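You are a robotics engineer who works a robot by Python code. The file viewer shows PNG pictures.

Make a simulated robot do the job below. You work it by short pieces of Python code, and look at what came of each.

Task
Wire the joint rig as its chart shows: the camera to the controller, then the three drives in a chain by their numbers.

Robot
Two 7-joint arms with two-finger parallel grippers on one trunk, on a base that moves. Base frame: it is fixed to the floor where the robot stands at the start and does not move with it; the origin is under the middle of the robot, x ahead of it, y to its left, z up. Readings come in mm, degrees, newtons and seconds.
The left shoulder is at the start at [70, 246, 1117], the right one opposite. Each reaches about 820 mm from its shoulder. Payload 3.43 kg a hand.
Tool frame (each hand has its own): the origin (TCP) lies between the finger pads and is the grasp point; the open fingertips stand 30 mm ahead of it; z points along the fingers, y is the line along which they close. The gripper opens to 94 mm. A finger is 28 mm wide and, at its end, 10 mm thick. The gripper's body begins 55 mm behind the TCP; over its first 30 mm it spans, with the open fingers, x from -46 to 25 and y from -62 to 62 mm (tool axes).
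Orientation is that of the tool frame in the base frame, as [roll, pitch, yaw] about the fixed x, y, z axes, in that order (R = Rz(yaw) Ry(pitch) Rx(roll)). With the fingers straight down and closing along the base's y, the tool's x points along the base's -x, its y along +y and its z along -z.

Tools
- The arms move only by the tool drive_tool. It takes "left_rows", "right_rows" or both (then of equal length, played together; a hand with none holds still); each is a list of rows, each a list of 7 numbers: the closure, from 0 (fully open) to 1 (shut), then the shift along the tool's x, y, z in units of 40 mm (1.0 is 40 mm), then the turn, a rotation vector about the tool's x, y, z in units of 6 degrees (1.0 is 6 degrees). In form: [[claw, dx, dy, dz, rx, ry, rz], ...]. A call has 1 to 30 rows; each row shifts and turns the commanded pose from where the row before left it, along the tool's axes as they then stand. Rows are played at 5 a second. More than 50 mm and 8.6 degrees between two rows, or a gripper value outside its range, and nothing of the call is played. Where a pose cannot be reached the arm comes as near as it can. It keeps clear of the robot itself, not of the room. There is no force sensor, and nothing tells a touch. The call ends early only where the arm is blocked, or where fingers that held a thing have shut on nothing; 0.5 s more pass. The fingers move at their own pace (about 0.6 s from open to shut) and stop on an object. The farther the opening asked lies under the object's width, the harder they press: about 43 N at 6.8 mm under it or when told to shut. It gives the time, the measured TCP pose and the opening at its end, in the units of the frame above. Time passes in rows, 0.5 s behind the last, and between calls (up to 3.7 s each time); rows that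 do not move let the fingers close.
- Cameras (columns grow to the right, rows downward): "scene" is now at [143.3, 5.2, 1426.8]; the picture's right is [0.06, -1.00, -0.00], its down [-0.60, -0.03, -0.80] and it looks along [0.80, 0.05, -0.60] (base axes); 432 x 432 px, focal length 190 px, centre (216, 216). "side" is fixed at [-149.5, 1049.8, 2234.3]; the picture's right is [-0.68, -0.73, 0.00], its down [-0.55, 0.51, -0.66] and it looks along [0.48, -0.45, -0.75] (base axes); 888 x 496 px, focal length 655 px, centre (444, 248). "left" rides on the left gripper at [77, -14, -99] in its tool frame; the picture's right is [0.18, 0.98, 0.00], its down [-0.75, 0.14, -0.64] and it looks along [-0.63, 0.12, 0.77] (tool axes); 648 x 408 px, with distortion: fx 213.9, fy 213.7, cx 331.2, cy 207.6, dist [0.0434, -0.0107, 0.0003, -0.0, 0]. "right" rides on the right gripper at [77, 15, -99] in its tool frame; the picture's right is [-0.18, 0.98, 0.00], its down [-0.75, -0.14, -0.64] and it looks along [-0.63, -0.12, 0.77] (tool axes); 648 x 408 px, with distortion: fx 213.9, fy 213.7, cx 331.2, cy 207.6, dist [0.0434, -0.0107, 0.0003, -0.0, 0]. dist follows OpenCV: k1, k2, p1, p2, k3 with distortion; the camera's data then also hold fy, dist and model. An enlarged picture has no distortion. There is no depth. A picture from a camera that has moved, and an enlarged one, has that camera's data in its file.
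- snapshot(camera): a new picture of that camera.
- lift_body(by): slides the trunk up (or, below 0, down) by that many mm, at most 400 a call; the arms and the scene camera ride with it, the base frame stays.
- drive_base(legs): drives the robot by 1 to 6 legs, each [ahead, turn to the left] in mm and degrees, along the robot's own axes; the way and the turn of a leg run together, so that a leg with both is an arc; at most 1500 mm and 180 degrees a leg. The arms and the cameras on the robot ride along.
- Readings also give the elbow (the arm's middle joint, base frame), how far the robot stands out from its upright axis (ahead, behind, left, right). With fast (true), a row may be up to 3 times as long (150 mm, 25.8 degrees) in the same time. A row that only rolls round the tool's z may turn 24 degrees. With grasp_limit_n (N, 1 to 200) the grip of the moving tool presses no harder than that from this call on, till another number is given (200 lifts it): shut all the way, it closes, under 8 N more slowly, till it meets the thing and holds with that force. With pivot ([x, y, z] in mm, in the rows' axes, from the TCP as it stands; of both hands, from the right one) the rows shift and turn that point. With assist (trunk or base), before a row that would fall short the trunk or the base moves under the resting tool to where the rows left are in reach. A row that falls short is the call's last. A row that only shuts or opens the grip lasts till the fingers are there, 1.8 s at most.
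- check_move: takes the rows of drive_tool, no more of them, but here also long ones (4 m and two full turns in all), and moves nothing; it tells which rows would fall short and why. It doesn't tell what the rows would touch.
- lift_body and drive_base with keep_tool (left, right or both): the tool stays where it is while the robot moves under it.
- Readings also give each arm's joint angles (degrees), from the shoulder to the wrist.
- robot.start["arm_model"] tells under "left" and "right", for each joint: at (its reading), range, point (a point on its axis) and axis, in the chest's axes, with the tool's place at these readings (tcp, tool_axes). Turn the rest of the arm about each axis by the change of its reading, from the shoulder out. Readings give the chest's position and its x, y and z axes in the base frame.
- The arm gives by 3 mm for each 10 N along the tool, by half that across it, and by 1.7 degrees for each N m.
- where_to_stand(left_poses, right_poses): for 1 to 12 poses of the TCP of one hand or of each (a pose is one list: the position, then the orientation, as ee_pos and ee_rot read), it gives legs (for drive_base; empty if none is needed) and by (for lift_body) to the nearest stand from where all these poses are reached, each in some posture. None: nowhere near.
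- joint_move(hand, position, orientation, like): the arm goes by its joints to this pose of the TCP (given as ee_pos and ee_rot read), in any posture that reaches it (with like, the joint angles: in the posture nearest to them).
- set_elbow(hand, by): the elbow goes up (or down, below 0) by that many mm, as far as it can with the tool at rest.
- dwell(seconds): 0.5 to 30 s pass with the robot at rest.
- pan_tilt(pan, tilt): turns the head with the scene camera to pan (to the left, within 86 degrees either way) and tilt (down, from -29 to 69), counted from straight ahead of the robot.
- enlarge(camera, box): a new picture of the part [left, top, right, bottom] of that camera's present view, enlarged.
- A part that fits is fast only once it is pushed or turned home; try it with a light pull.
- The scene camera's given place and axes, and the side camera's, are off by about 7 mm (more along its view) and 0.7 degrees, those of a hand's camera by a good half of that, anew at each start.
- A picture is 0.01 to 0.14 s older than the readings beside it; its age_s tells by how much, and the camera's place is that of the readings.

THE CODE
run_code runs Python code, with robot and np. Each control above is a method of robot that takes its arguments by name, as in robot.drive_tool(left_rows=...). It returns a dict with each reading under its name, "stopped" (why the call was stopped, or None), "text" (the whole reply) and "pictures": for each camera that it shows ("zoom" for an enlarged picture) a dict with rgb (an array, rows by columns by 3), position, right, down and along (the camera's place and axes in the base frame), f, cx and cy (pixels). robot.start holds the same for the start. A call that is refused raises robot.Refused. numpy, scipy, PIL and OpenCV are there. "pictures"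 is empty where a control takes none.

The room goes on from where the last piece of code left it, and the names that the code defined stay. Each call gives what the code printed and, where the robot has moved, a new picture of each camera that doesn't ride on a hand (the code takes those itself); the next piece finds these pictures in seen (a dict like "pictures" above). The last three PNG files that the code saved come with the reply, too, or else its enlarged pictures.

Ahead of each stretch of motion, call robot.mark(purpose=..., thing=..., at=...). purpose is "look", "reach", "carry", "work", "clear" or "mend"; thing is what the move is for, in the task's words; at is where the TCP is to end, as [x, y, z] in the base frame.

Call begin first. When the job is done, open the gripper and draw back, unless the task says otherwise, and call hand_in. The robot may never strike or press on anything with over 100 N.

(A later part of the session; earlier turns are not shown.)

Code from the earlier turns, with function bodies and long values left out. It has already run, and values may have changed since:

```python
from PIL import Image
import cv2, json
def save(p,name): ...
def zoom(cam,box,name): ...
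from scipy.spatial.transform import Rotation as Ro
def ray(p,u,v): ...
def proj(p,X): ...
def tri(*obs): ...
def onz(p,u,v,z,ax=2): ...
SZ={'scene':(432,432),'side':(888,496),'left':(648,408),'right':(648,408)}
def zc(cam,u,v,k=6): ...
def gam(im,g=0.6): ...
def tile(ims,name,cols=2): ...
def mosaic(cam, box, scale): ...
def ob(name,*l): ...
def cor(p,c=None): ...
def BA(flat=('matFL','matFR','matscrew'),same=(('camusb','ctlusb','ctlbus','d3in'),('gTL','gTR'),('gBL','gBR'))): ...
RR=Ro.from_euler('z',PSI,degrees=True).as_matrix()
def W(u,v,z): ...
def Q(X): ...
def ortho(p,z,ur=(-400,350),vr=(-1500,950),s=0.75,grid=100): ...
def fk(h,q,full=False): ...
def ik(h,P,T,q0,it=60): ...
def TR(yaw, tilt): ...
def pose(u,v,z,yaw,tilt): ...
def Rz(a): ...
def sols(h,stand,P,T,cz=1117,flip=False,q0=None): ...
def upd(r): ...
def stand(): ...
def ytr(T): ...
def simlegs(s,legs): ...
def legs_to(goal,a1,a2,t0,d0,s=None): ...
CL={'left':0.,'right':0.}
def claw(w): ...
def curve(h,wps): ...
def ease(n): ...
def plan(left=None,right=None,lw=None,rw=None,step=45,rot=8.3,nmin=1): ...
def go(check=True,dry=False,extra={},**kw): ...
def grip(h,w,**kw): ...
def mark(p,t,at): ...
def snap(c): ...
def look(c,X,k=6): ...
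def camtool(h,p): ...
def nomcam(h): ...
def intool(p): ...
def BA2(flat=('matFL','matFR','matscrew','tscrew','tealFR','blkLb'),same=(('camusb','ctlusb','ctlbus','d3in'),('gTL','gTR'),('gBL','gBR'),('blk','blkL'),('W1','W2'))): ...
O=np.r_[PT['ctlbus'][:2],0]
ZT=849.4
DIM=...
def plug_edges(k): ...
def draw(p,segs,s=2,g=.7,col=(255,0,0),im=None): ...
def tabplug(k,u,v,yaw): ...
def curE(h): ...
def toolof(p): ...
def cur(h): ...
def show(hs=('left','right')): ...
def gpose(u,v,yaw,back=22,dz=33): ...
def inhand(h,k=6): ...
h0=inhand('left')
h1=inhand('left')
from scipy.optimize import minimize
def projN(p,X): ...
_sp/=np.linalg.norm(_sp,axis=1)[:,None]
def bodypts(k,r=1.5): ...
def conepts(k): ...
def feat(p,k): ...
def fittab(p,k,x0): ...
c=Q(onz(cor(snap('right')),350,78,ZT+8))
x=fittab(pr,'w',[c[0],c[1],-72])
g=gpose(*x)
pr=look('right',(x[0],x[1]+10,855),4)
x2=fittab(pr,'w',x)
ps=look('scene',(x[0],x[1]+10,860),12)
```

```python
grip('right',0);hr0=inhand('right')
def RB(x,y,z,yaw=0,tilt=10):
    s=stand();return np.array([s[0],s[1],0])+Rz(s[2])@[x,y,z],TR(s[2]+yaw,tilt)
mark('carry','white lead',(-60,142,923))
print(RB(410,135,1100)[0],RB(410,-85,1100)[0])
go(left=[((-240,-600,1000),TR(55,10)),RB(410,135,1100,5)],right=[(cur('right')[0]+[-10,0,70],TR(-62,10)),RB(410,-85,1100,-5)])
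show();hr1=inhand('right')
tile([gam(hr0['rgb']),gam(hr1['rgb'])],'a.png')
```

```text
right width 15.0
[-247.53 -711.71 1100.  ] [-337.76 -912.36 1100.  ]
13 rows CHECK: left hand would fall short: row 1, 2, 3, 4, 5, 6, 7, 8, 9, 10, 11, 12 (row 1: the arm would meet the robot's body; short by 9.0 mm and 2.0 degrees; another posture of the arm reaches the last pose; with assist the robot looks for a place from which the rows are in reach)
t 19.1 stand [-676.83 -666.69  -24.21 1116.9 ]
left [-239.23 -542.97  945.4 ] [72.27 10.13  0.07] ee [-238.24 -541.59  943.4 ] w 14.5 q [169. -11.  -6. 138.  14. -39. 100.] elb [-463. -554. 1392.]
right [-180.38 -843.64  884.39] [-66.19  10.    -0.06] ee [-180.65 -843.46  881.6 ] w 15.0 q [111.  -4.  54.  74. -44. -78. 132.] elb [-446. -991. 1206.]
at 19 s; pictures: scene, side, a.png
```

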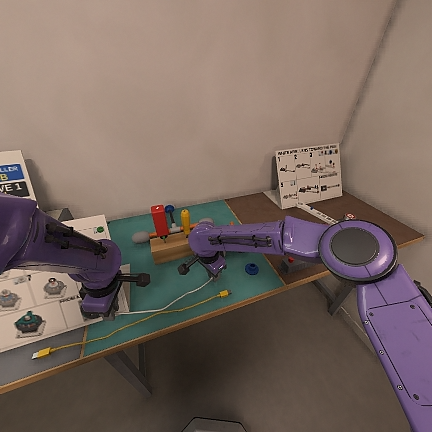

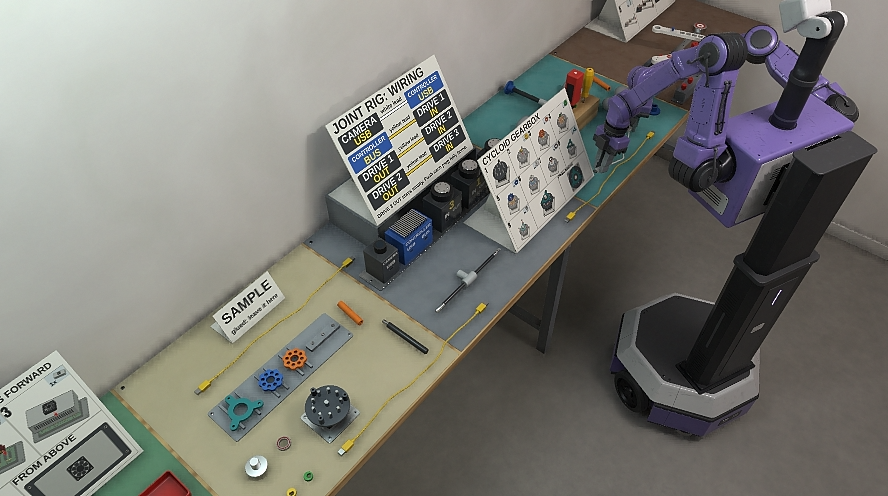

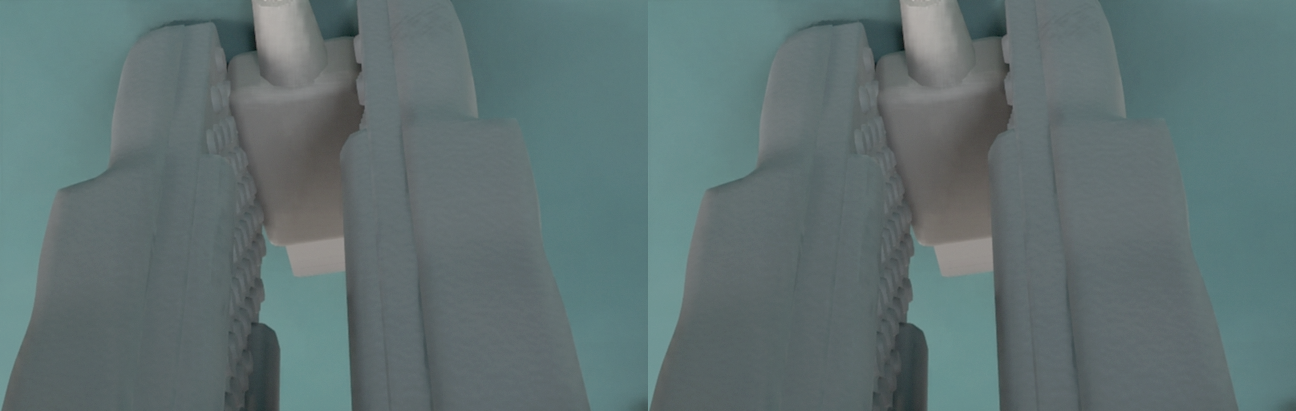

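```python
def tst(**kw):
    rows=plan(**kw);print(len(next(iter(rows.values()))),robot.check_move(**rows)['text'])
r1=(cur('right')[0]+[-25,10,60],TR(-58,10))
tst(left=[((-235,-548,985),TR(40,10)),RB(380,240,1090,5)],right=[r1,RB(400,10,1090,-5)])
tst(left=[((-215,-543,1000),TR(55,10)),RB(400,200,1090,5)],right=[r1,RB(400,-30,1090,-5)])
tst(left=[((-220,-543,990),TR(30,10)),RB(420,150,1050,5)],right=[r1,RB(420,-80,1050,-5)])
print(RB(380,240,1090),Rz(24.2)@(cur('left')[0]-[-677,-667,0]))
```

```text
13 left hand would fall short: row 2, 3, 4, 5, 6, 7, 8, 9, 10, 11, 12, 13 (row 2: the arm would meet the robot's body; short by 7.0 mm and 6.0 degrees; another posture of the arm reaches the last pose; with assist the robot looks for a place from which the rows are in reach)
13 left hand would fall short: row 1, 2, 3, 4, 5, 6, 7, 8, 9 (row 1: the arm would meet the robot's body; short by 6.0 mm and 1.0 degrees; another posture of the arm reaches the last pose; with assist the robot looks for a place from which the rows are in reach)
13 left hand would fall short: row 2, 3, 4, 5, 6, 7, 8 (row 2: the arm would meet the robot's body; short by 5.0 mm and 4.0 degrees; another posture of the arm reaches the last pose; with assist the robot looks for a place from which the rows are in reach)
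(array([-231.83, -603.64, 1090.  ]), array([[-0.9 ,  0.41,  0.16],
       [ 0.4 ,  0.91, -0.07],
       [-0.17,  0.  , -0.98]])) [348.46 292.58 945.4 ]
at 19 s; pictures: scene, side
```

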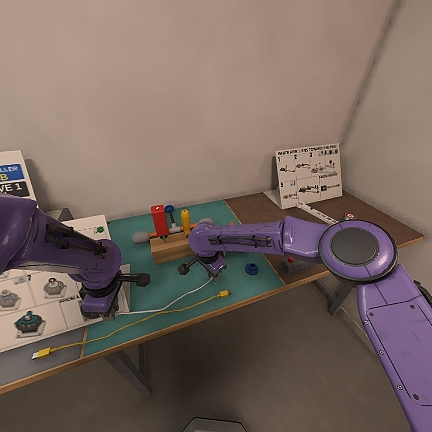

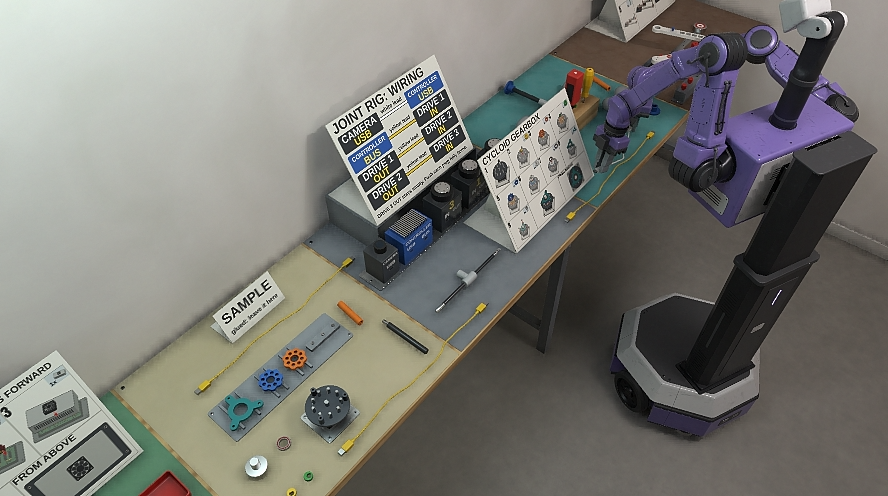

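```python
upd(robot.lift_body(by=125))
ok=go(left=[RB(420,250,1060,8)],right=[RB(420,25,1060,-3)])
show();hr1=inhand('right');h1=inhand('left')
tile([gam(h1['rgb']),gam(hr1['rgb'])],'a.png')
```

```text
["left joints allow a turn about the tool's z of: [260.0, -160.0]", "right joints allow a turn about the tool's z of: [100.0, -320.0]"]
t 24.5 stand [-675.66 -666.24  -24.21 1241.2 ]
left [-192.86 -611.14 1061.24] [-16.24  10.13  -0.21] ee [-193.32 -610.24 1060.6 ] w 14.5 q [164.  11.   3. 131. -22. -30.  40.] elb [-392. -465. 1506.]
right [-284.33 -817.98 1060.36] [-27.23  10.05   0.36] ee [-285.81 -817.22 1058.9 ] w 15.0 q [121.  12.  63. 108. -54. -75. 112.] elb [ -499. -1055.  1379.]
at 24 s; pictures: scene, side, a.png
```

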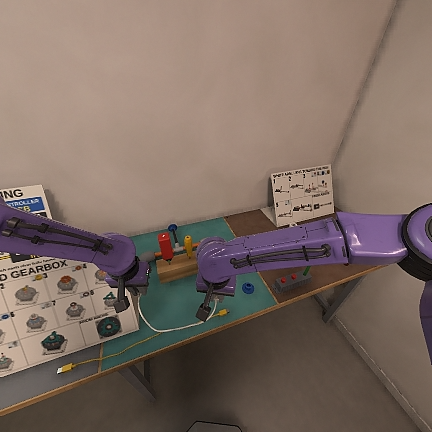

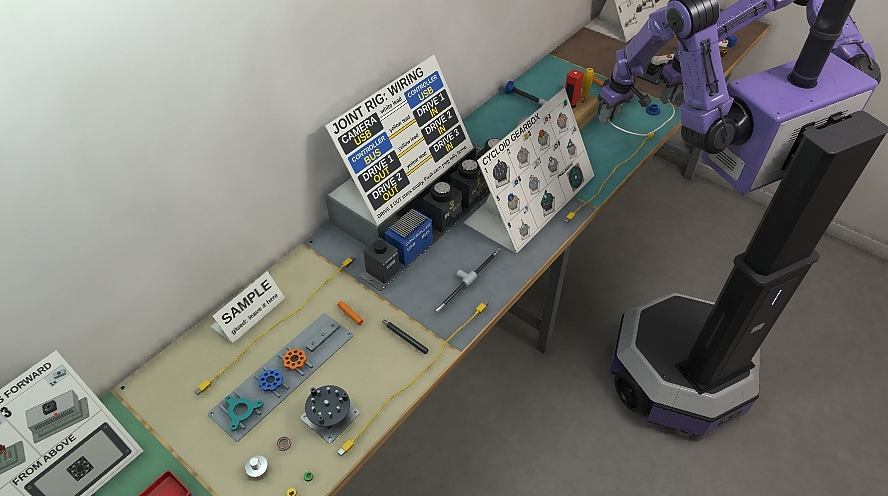

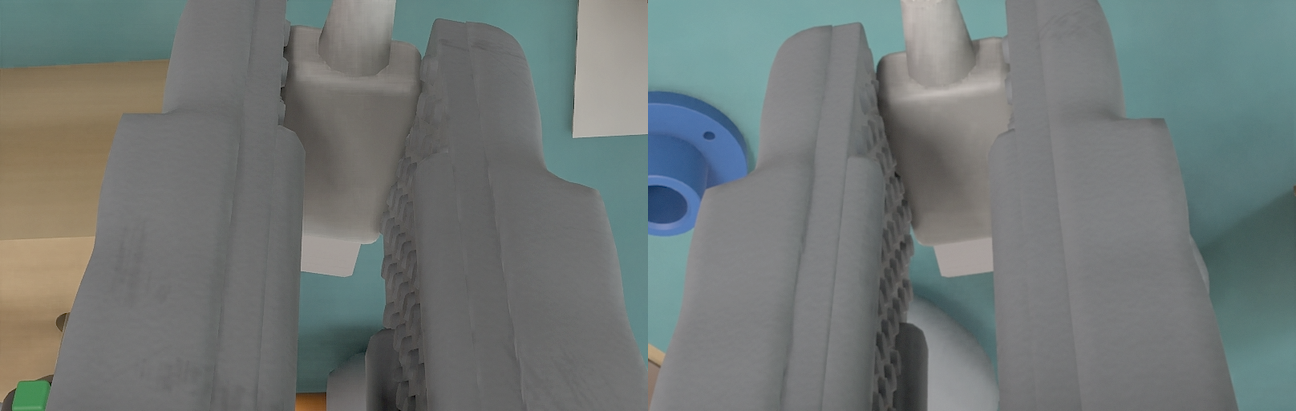

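```python
def tp(h,x): P,T=cur(h);return P+T@np.array(x,float)
xl=look('right',tp('left',[-10,0,26]),12);xr=look('left',tp('right',[-10,0,26]),12);XP={h:cur(h) for h in('left','right')}
tile([gam(xl['rgb']),gam(xr['rgb'])],'a.png')
legs=legs_to([-550,-108,3],0,70,100,500);print(legs)
mark('carry','white lead',(-60,142,923))
upd(robot.drive_base(legs=legs));show()
tile([snap('left')['rgb'],snap('right')['rgb']],'b.png')
```

```text
[[0.0, 105.6], [520.6, 0.0], [70.0, -78.4]]
t 35.7 stand [-546.72 -114.24    2.83 1240.7 ]
left [-141.48  156.83 1060.76] [10.84 10.09 -0.21] ee [-141.26  155.71 1060.9 ] w 14.5 q [164.  12.   4. 131. -23. -30.  42.] elb [-383.  196. 1507.]
right [-128.61  -70.11 1059.51] [-0.42 10.24  0.2 ] ee [-129.13  -68.67 1059.6 ] w 15.0 q [122.  11.  63. 108. -54. -75. 112.] elb [-212. -373. 1381.]
at 36 s; pictures: scene, side, a.png, b.png
```

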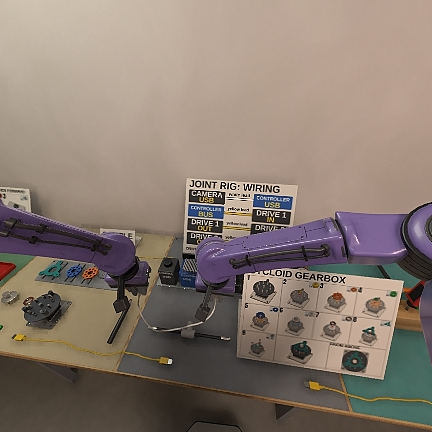

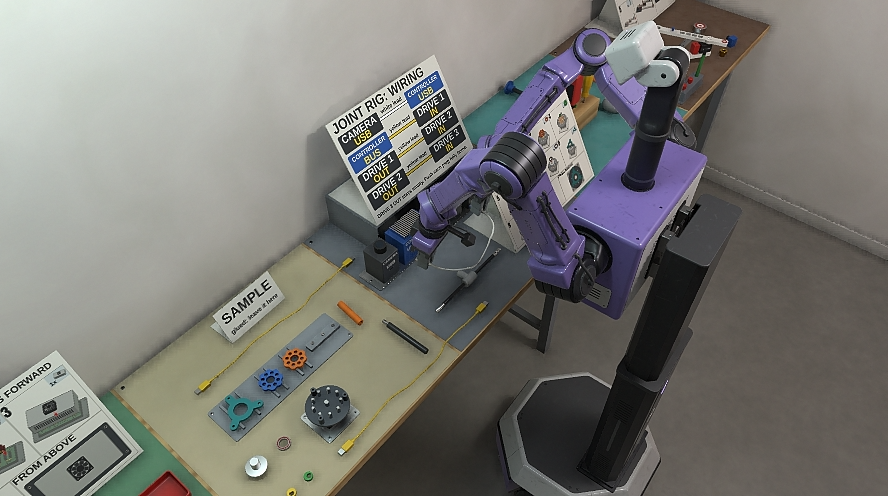

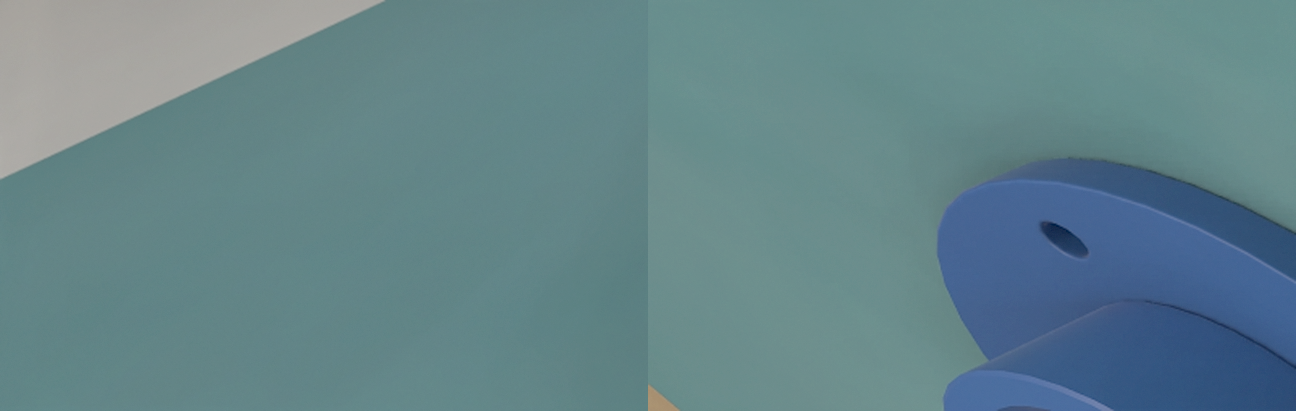

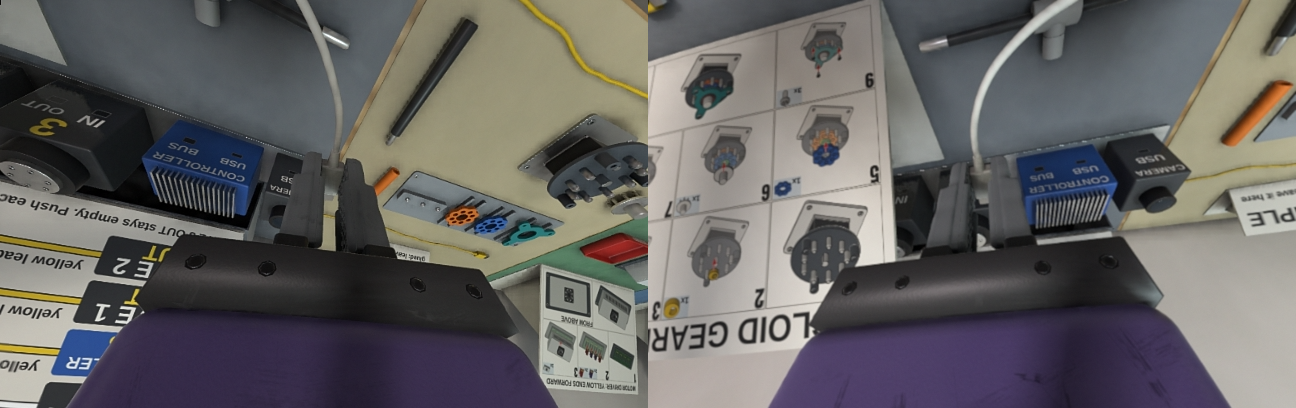

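```python
ZS=893.4
SV=dict(camusb=142.2,ctlusb=60.1,ctlbus=0,d3in=-93.8,d3out=-136.3,d1in=-218.3,d1out=-260.8,d2in=-342.8,d2out=-385.3)
mark('carry','white lead, plug for CAMERA USB',(-22,142,922))
go(left=[((-85,145,960),TR(3,10)),((-46,142.2,922.1),TR(0,10))],right=[((-105,-15,965),TR(12,10))],step=40);show()
pl=inhand('left');pr=look('right',(-8,142,ZS),8);pd=look('side',(-8,142,ZS),14)
tile([gam(pl['rgb']),gam(pr['rgb']),snap('left')['rgb'],gam(pd['rgb'][:411,120:768])],'a.png')
```

```text
["left joints allow a turn about the tool's z of: [240.0, -210.0]", "right joints allow a turn about the tool's z of: [90.0, -280.0]"]
t 37.7 stand [-546.58 -113.15    2.84 1242.9 ]
left [-43.72 142.51 923.89] [0.09 9.8  0.14] ee [-43.9  142.92 923.9 ] w 14.5 q [128.   8.   8. 104. -30. -21.  33.] elb [-249.  186. 1397.]
right [-104.79  -13.85  966.2 ] [11.94 10.19 -0.05] ee [-106.22  -13.41  965.3 ] w 15.0 q [105.   0.  61.  92. -66. -69. 100.] elb [-181. -319. 1307.]
at 38 s; pictures: scene, side, a.png
```

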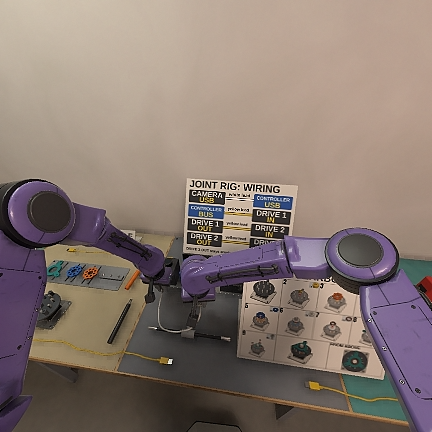

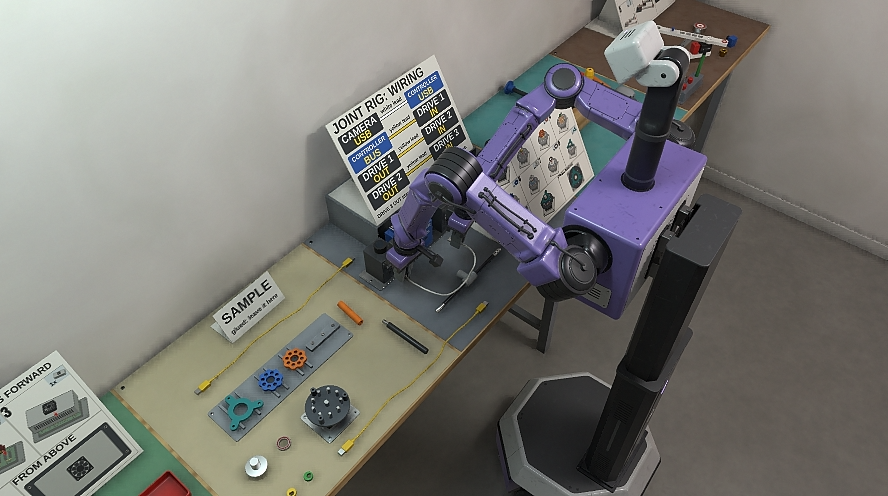

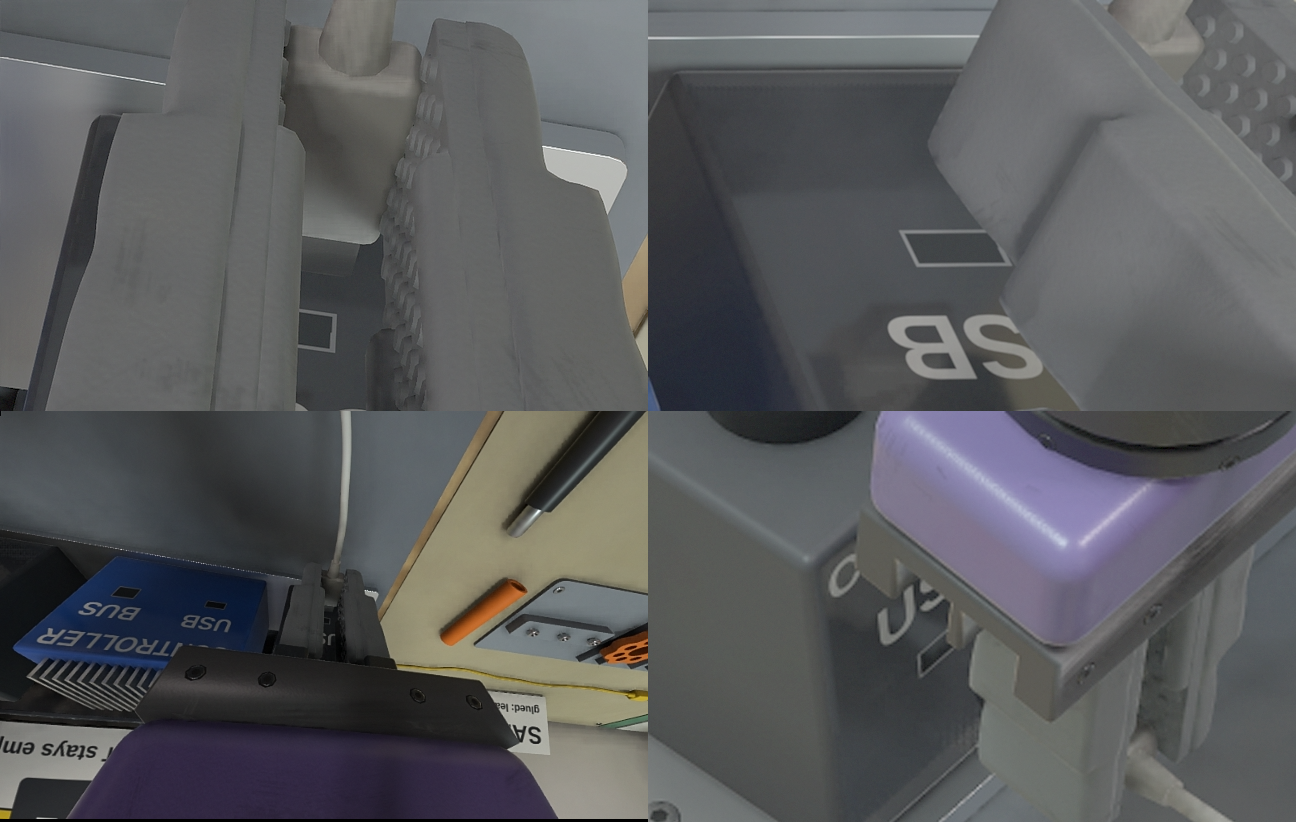

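```python
def rect(q,v0,z0,u=0,hw=16,hh=12,s=10):
    V,Z=np.meshgrid(v0-np.arange(-hw*s,hw*s+1)/s,z0-np.arange(-hh*s,hh*s+1)/s)
    m=projN(q,O+np.stack([np.full_like(V,u),V,Z],-1)@RR.T).astype('f4')
    return cv2.remap(q['rgb'],m[...,0],m[...,1],cv2.INTER_CUBIC)
ims=[];PZ={}
for h,n in (('left','camusb'),('left','ctlusb'),('left','ctlbus'),('right','camusb'),('right','ctlusb'),('right','d3in')):
    p=look(h,(0,SV[n],ZS),6);PZ[h,n]=p;im=rect(cor(p),SV[n],ZS);ims.append(gam(im))
    g=im[...,0].astype(float)
    if n!='camusb':
        from scipy.signal import find_peaks
        cy,cx=np.unravel_index(cv2.blur(im[...,2].astype('f4'),(110,45)).argmin(),g.shape)
        print(h,n,find_peaks(g[cy-8:cy+8].mean(0),prominence=25)[0],find_peaks(g[:,cx-20:cx+20].mean(1),prominence=25)[0])
tile(ims,'a.png',3)
Image.fromarray(cv2.resize(np.clip((pl['rgb'][10:370,250:450].astype(float)-20)*2.2,0,255).astype('u1'),None,fx=3,fy=3,interpolation=cv2.INTER_CUBIC)).save('b.png')
```

```text
left ctlusb [ 84 226] [ 73 136]
left ctlbus [ 83 218] [ 56 150]
right ctlusb [ 94 233] [ 66 129]
right d3in [] []
at 38 s; pictures: a.png, b.png
```

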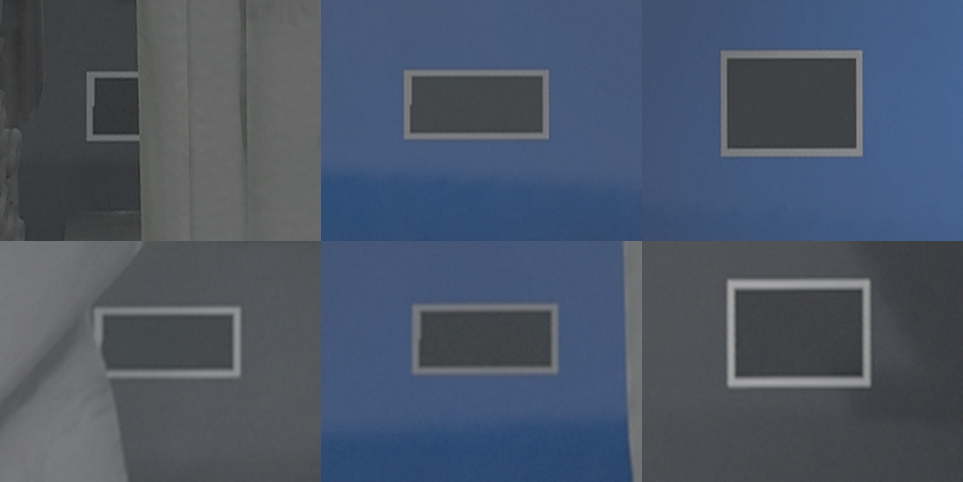

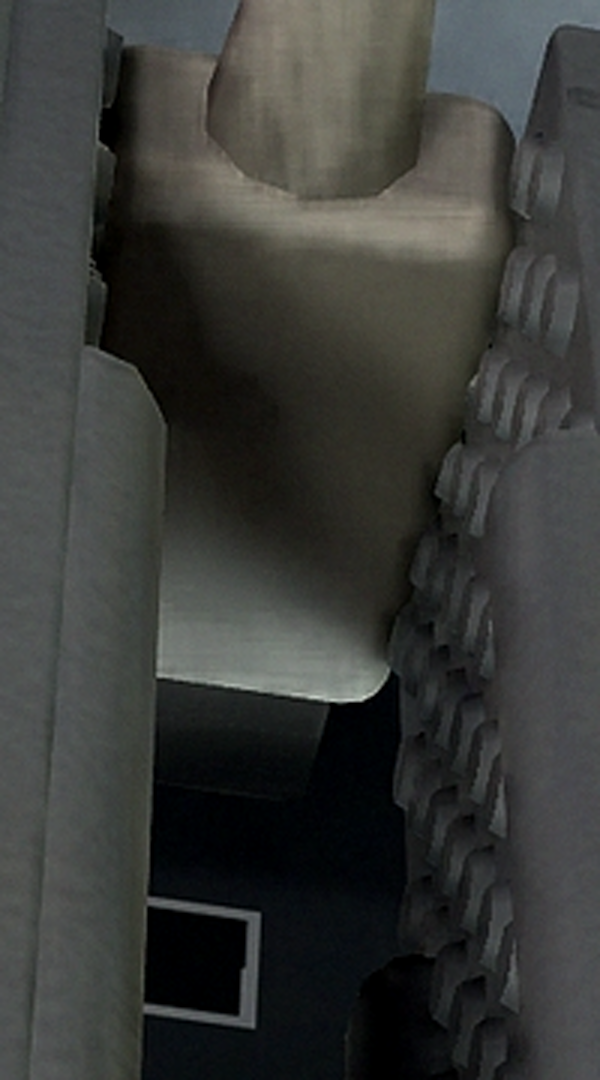

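```python
T10=TR(0,10)
def handplug(k,back,drop,y=0,pitch=0):
    Rp=Ro.from_euler('y',-pitch,degrees=True).as_matrix()
    return [tuple(T10.T@(np.array([back,y,-drop])+Rp@x) for x in e) for e in plug_edges(k)]
def hpt(p,u,v,drop):
    o,d=ray(cor(intool(p)),u,v);o,d=T10@o,T10@d;return o+d*(-drop-o[2])/d[2]
print('L tip',hpt(h1,352,277,28.5-1.35),'base',hpt(h1,361,244,28.5-2.25),'front',hpt(h1,340,240.5,28.5-4.1))
print('R tip',hpt(hr1,296,277,28.7-1.35),'base',hpt(hr1,286,245,28.7-2.25),'front',hpt(hr1,310,242.5,28.7-4.1))
tile([draw(cor(intool(h1)),handplug('w',21,28.5),s=3)[:950,750:1400],draw(cor(intool(hr1)),handplug('w',22,28.7),s=3)[:950,550:1200]],'a.png')
```

```text
L tip [ 30.1    6.59 -27.15] base [ 22.86   6.34 -26.25] front [ 20.87   3.4  -24.4 ]
R tip [ 31.44  -6.29 -27.35] base [ 24.05  -6.27 -26.45] front [ 22.26  -2.91 -24.6 ]
at 38 s; pictures: a.png
```

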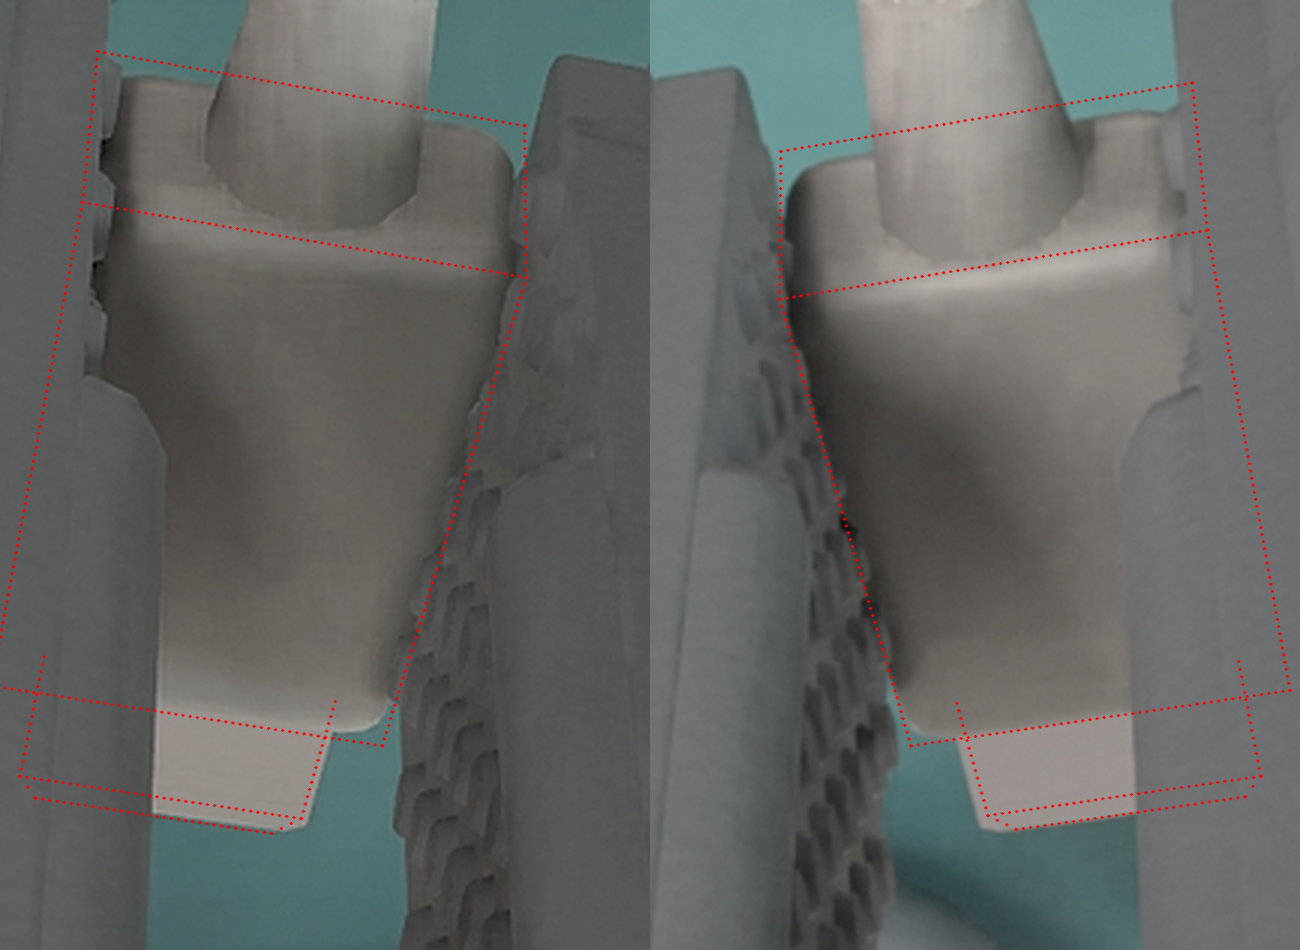

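```python
mark('work','white plug into CAMERA USB',(-20.5,142,922.5))
go(left=[((-35,142.0,922.5),T10),((-26.5,142.0,922.5),T10)],step=6);show(['left'])
def vis(h,n):
    p=inhand(h);return p,cv2.resize(np.clip((p['rgb'][10:370,220:440].astype(float)-10)*1.8,0,255).astype('u1'),None,fx=2,fy=2,interpolation=cv2.INTER_CUBIC)
RIM={'usb':(14.6,6.9),'bus':(14.2,10.6)}
def findrim(h,n,u=0,k=6):
    b=snap(h);uv=proj(cor(b),W(0,SV[n],ZS))
    if not(15<uv[0]<SZ[h][0]-15 and 10<uv[1]<SZ[h][1]-10): return None
    p=zc(h,*uv,k);im=rect(cor(p),SV[n],ZS,u);w,hh=RIM['usb' if 'usb' in n else 'bus']
    X,Y=np.meshgrid(np.arange(-85,86)/10,np.arange(-65,66)/10)
    o=np.clip((w/2-abs(X))*10+.5,0,1)*np.clip((hh/2-abs(Y))*10+.5,0,1);i=np.clip((w/2-.7-abs(X))*10+.5,0,1)*np.clip((hh/2-.7-abs(Y))*10+.5,0,1)
    m=cv2.matchTemplate(im[...,0].astype('f4'),(o-1.1*i).astype('f4'),cv2.TM_CCOEFF_NORMED);_,sc,_,(x,y)=cv2.minMaxLoc(m)
    return np.array([u,SV[n]-(x+85-160)/10,ZS-(y+65-120)/10]),sc,Q(cor(p)['position']),im
def rigoff(h,names,pu=None):
    A=[];b=[]
    for n in names:
        r=findrim(h,n)
        if r is None or r[1]<.55: print(n,'not seen',None if r is None else round(r[1],2));continue
        X,sc,c,_=r;d=(X-c)/(X-c)[0];print(n,X-[0,SV[n],ZS],round(sc,2))
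        A+=[[-d[1],1,0],[-d[2],0,1]];b+=[X[1]-SV[n],X[2]-ZS]
    A+=[[.05,0,0]];b+=[0]
    return np.linalg.lstsq(np.array(A),np.array(b),rcond=None)[0]
o=rigoff('left',['ctlusb','ctlbus']);print(o,cur('left')[0]-o)
p,im=vis('left','camusb');pd=look('side',(-8,142,ZS),20)
tile([im,gam(pd['rgb'])],'a.png')
```

```text
["left joints allow a turn about the tool's z of: [240.0, -200.0]"]
t 39.1 stand [-548.65 -112.07    2.85 1243.  ]
left [-29.38 141.29 919.52] [-0.35  9.9  -0.35] ee [-30.03 140.97 920.3 ] w 14.5 q [126.   9.   9. 100. -30. -23.  32.] elb [-243.  190. 1386.]
ctlusb [0.  1.1 0.8] 0.93
ctlbus [0.  1.7 1. ] 0.95
[ 1.19  0.44 -0.17] [-30.57 140.84 919.69]
at 39 s; pictures: scene, side, a.png
```

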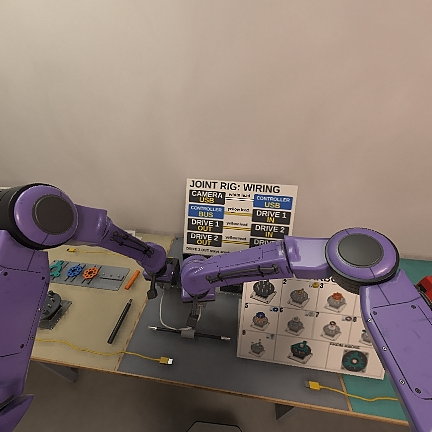

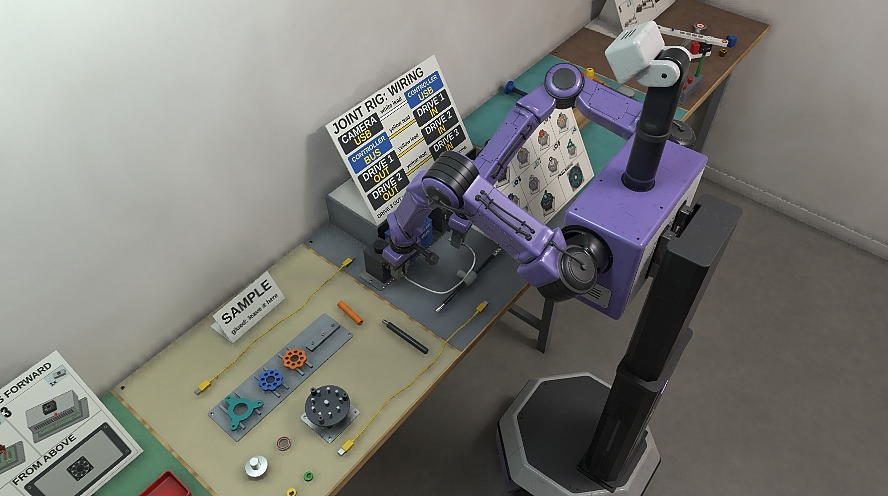

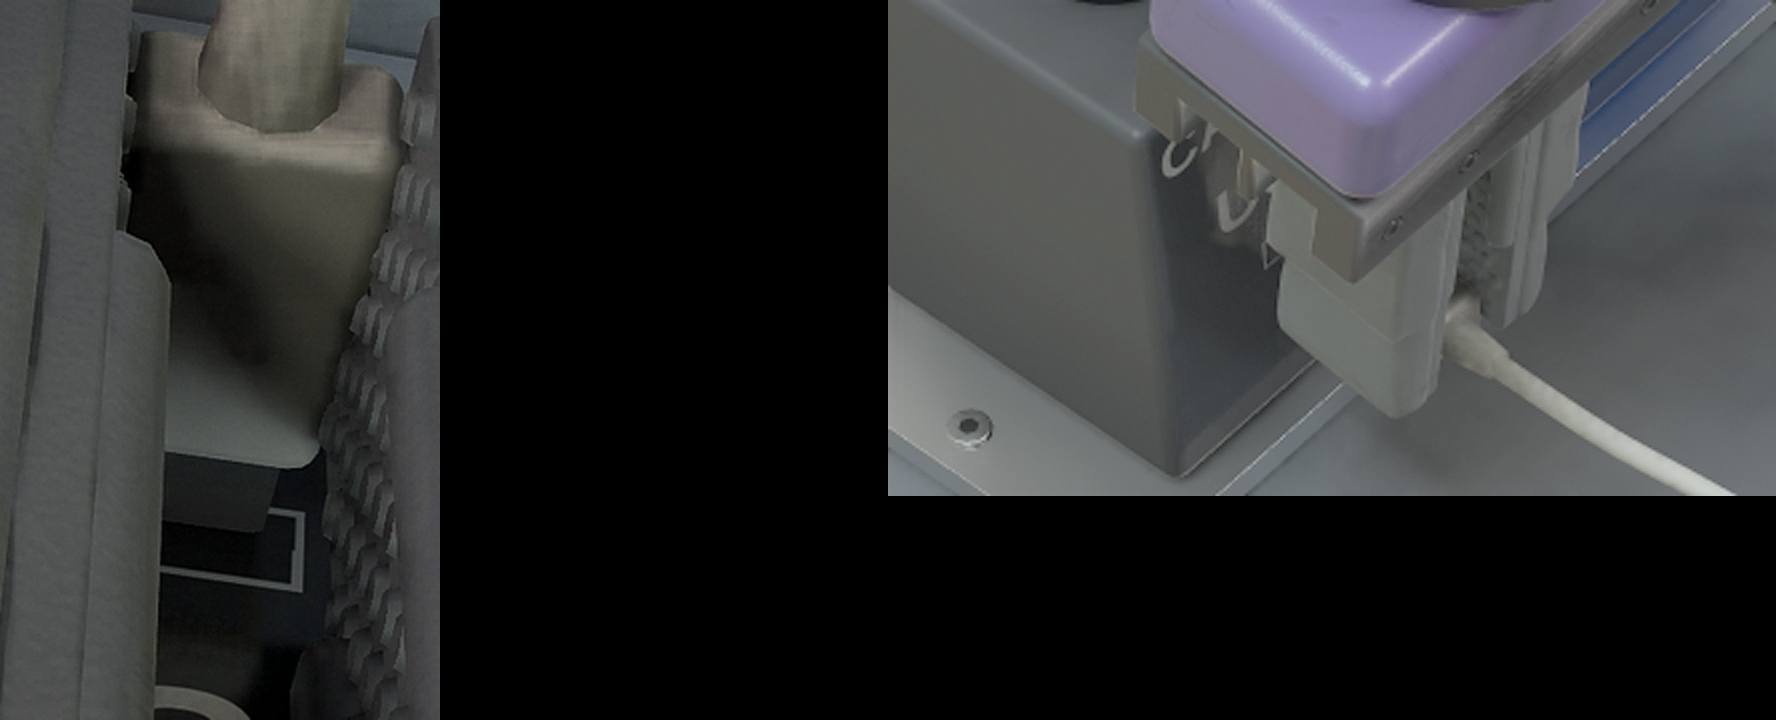

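```python
def faceview(h,n,o,plug=None,k='w',s=20):
    p=inhand(h);q=cor(p);im=rect(q,SV[n]+o[1],ZS+o[2],o[0],hw=12,hh=14,s=s).astype(float)
    im=np.clip((im-10)*230/np.percentile(im,99),0,255).astype('u1').copy();w,hh=RIM['usb' if 'usb' in n else 'bus']
    for a in(1,-1):
        for b in(1,-1): cv2.drawMarker(im,(int((12+a*w/2)*s),int((14+b*hh/2)*s)),(255,0,0),0,9)
    return im
Image.fromarray(faceview('left','camusb',o)).save('a.png')
```

```text
at 39 s; pictures: a.png
```

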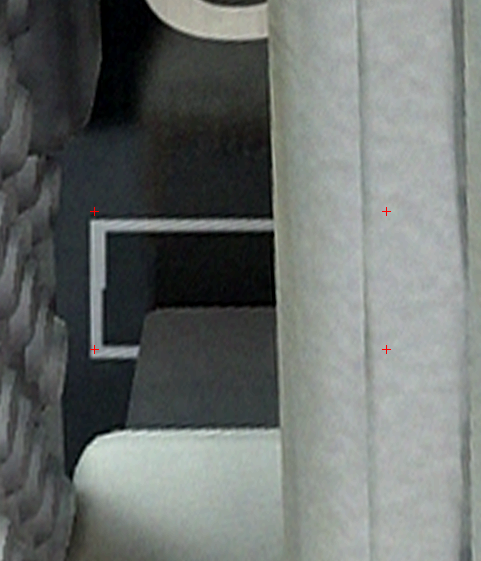

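```python
def nudge(h,*ds,w=None):
    T=cur(h)[1];c=CL[h] if w is None else claw(w)
    r=upd(robot.drive_tool(**{h+'_rows':[[c]+[float(x) for x in T.T@np.array(d,float)/40]+[0,0,0] for d in ds]}));CL[h]=c
nudge('left',(-.5,1.5,2.1),(.5,0,0),(2,0,0),(2,0,0));show(['left'])
o=rigoff('left',['ctlusb','ctlbus']);print(o,cur('left')[0]-o)
Image.fromarray(faceview('left','camusb',o)).save('a.png')
```

```text
t 40.2 stand [-548.93 -111.83    2.85 1243.  ]
left [-27.51 142.51 922.19] [-0.22  9.61 -0.23] ee [-26.99 142.58 923.4 ] w 14.5 q [126.  10.  10.  99. -29. -24.  32.] elb [-239.  195. 1384.]
ctlusb [0.  0.6 0.5] 0.9
ctlbus [0.  1.2 0.8] 0.95
[ 1.17 -0.07 -0.45] [-28.68 142.58 922.64]
at 40 s; pictures: scene, side, a.png
```

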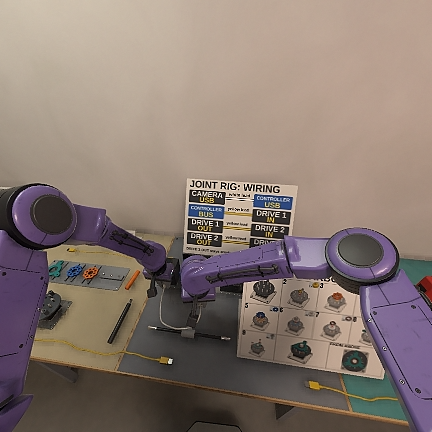

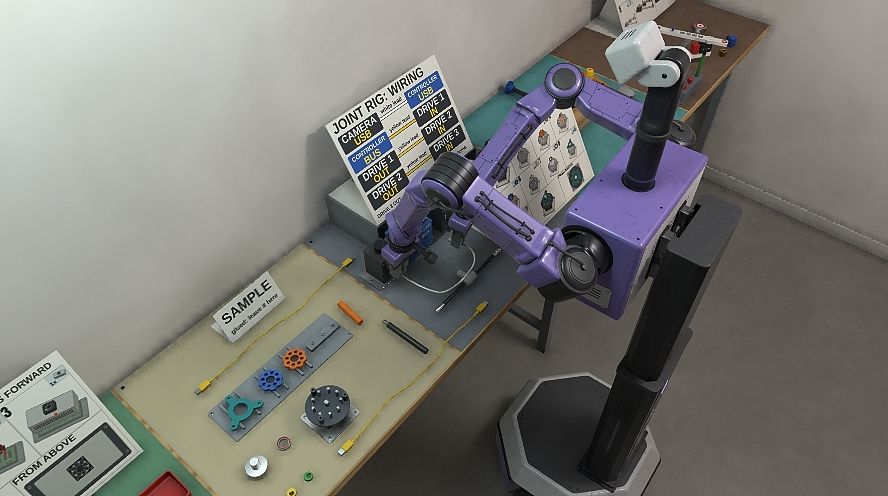

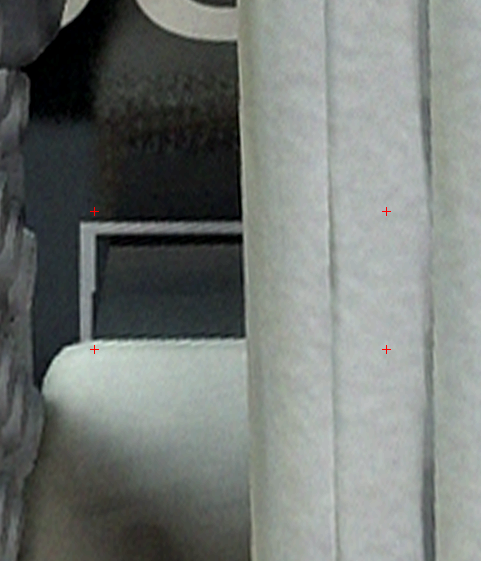

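```python
nudge('left',(2,0,0),(3,0,0),(3,0,0),(1.5,0,0));show(['left'])
o=rigoff('left',['ctlusb','ctlbus']);print(o,cur('left')[0]-o)
p=inhand('left');pr=look('right',(-8,142,ZS),8)
tile([faceview('left','camusb',o),gam(p['rgb']),gam(pr['rgb'])],'a.png',3)
```

```text
t 41.3 stand [-550.89 -112.98    2.85 1241.4 ]
left [-21.32 142.78 922.36] [-0.14  9.35 -0.28] ee [-21.45 142.54 922.9 ] w 14.5 q [124.  10.  10.  97. -28. -27.  32.] elb [-241.  195. 1379.]
ctlusb [0.  0.3 0.5] 0.85
ctlbus [0.  0.7 0.8] 0.95
[ 0.73 -0.15 -0.09] [-22.06 142.93 922.45]
at 41 s; pictures: scene, side, a.png
```

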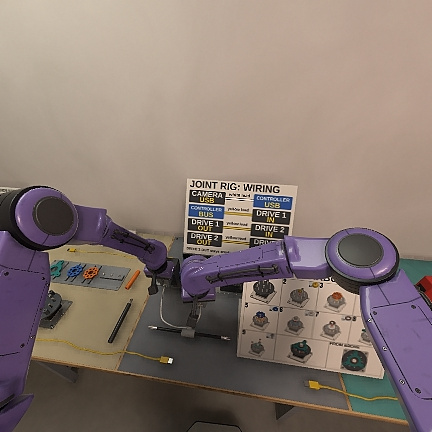

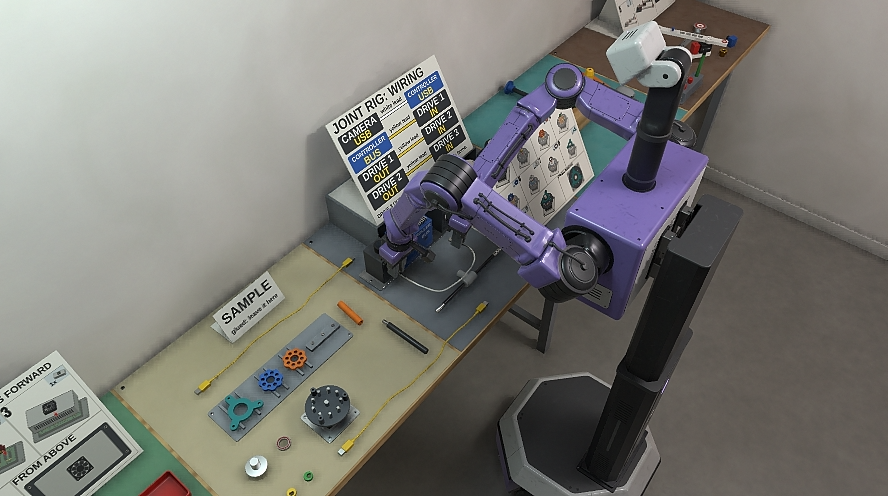

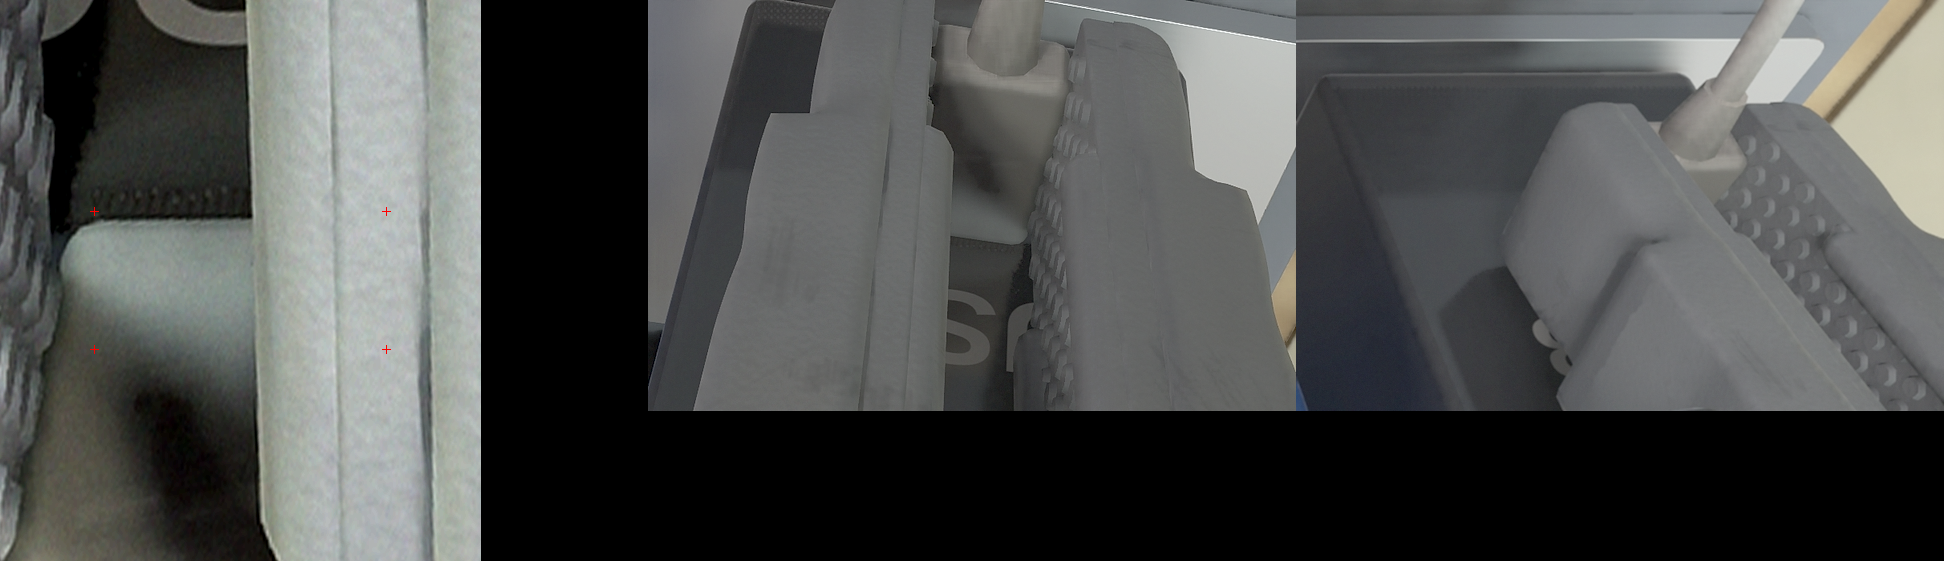

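```python
def shift(p0,p1,h):
    b=(265,375,308,362) if h=='left' else (265,375,286,340)
    t=p0['rgb'][b[0]:b[1],b[2]:b[3],0].astype('f4');m=cv2.matchTemplate(p1['rgb'][b[0]-30:b[1]+35,b[2]-15:b[3]+15,0].astype('f4'),t,cv2.TM_CCOEFF_NORMED)
    m=cv2.resize(m,None,fx=5,fy=5,interpolation=cv2.INTER_CUBIC);_,s,_,(x,y)=cv2.minMaxLoc(m);return round((x-2)/5-15,1),round((y-2)/5-30,1),round(s,2)
nudge('left',(1.5,0,0));p1=inhand('left');print('push',shift(p,p1,'left'));show(['left'])
nudge('left',(-4,0,0),(-4.3,0,0));p2=inhand('left');print('pull',shift(p,p2,'left'));show(['left'])
o=rigoff('left',['ctlusb','ctlbus']);print(o,cur('left')[0]-o)
tile([gam(p1['rgb']),gam(p2['rgb'])],'a.png')
```

```text
push (0.2, -0.6, 0.99)
t 41.8 stand [-550.47 -112.83    2.85 1241.3 ]
left [-20.9  143.64 922.62] [-0.25  9.07 -0.2 ] ee [-21.25 142.52 923.  ] w 14.5 q [124.  10.  10.  96. -28. -27.  32.] elb [-241.  195. 1379.]
pull (0.0, 1.4, 0.99)
t 42.8 stand [-548.05 -112.85    2.82 1242.2 ]
left [-21.22 142.86 923.21] [-0.01 10.1  -0.14] ee [-21.77 142.39 922.5 ] w 14.5 q [126.   9.   9.  98. -29. -24.  32.] elb [-237.  192. 1384.]
ctlusb [0.  0.8 2. ] 0.88
ctlbus [0.  1.4 2.3] 0.96
[1.11 0.13 1.06] [-22.33 142.73 922.15]
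at 43 s; pictures: scene, side, a.png
```

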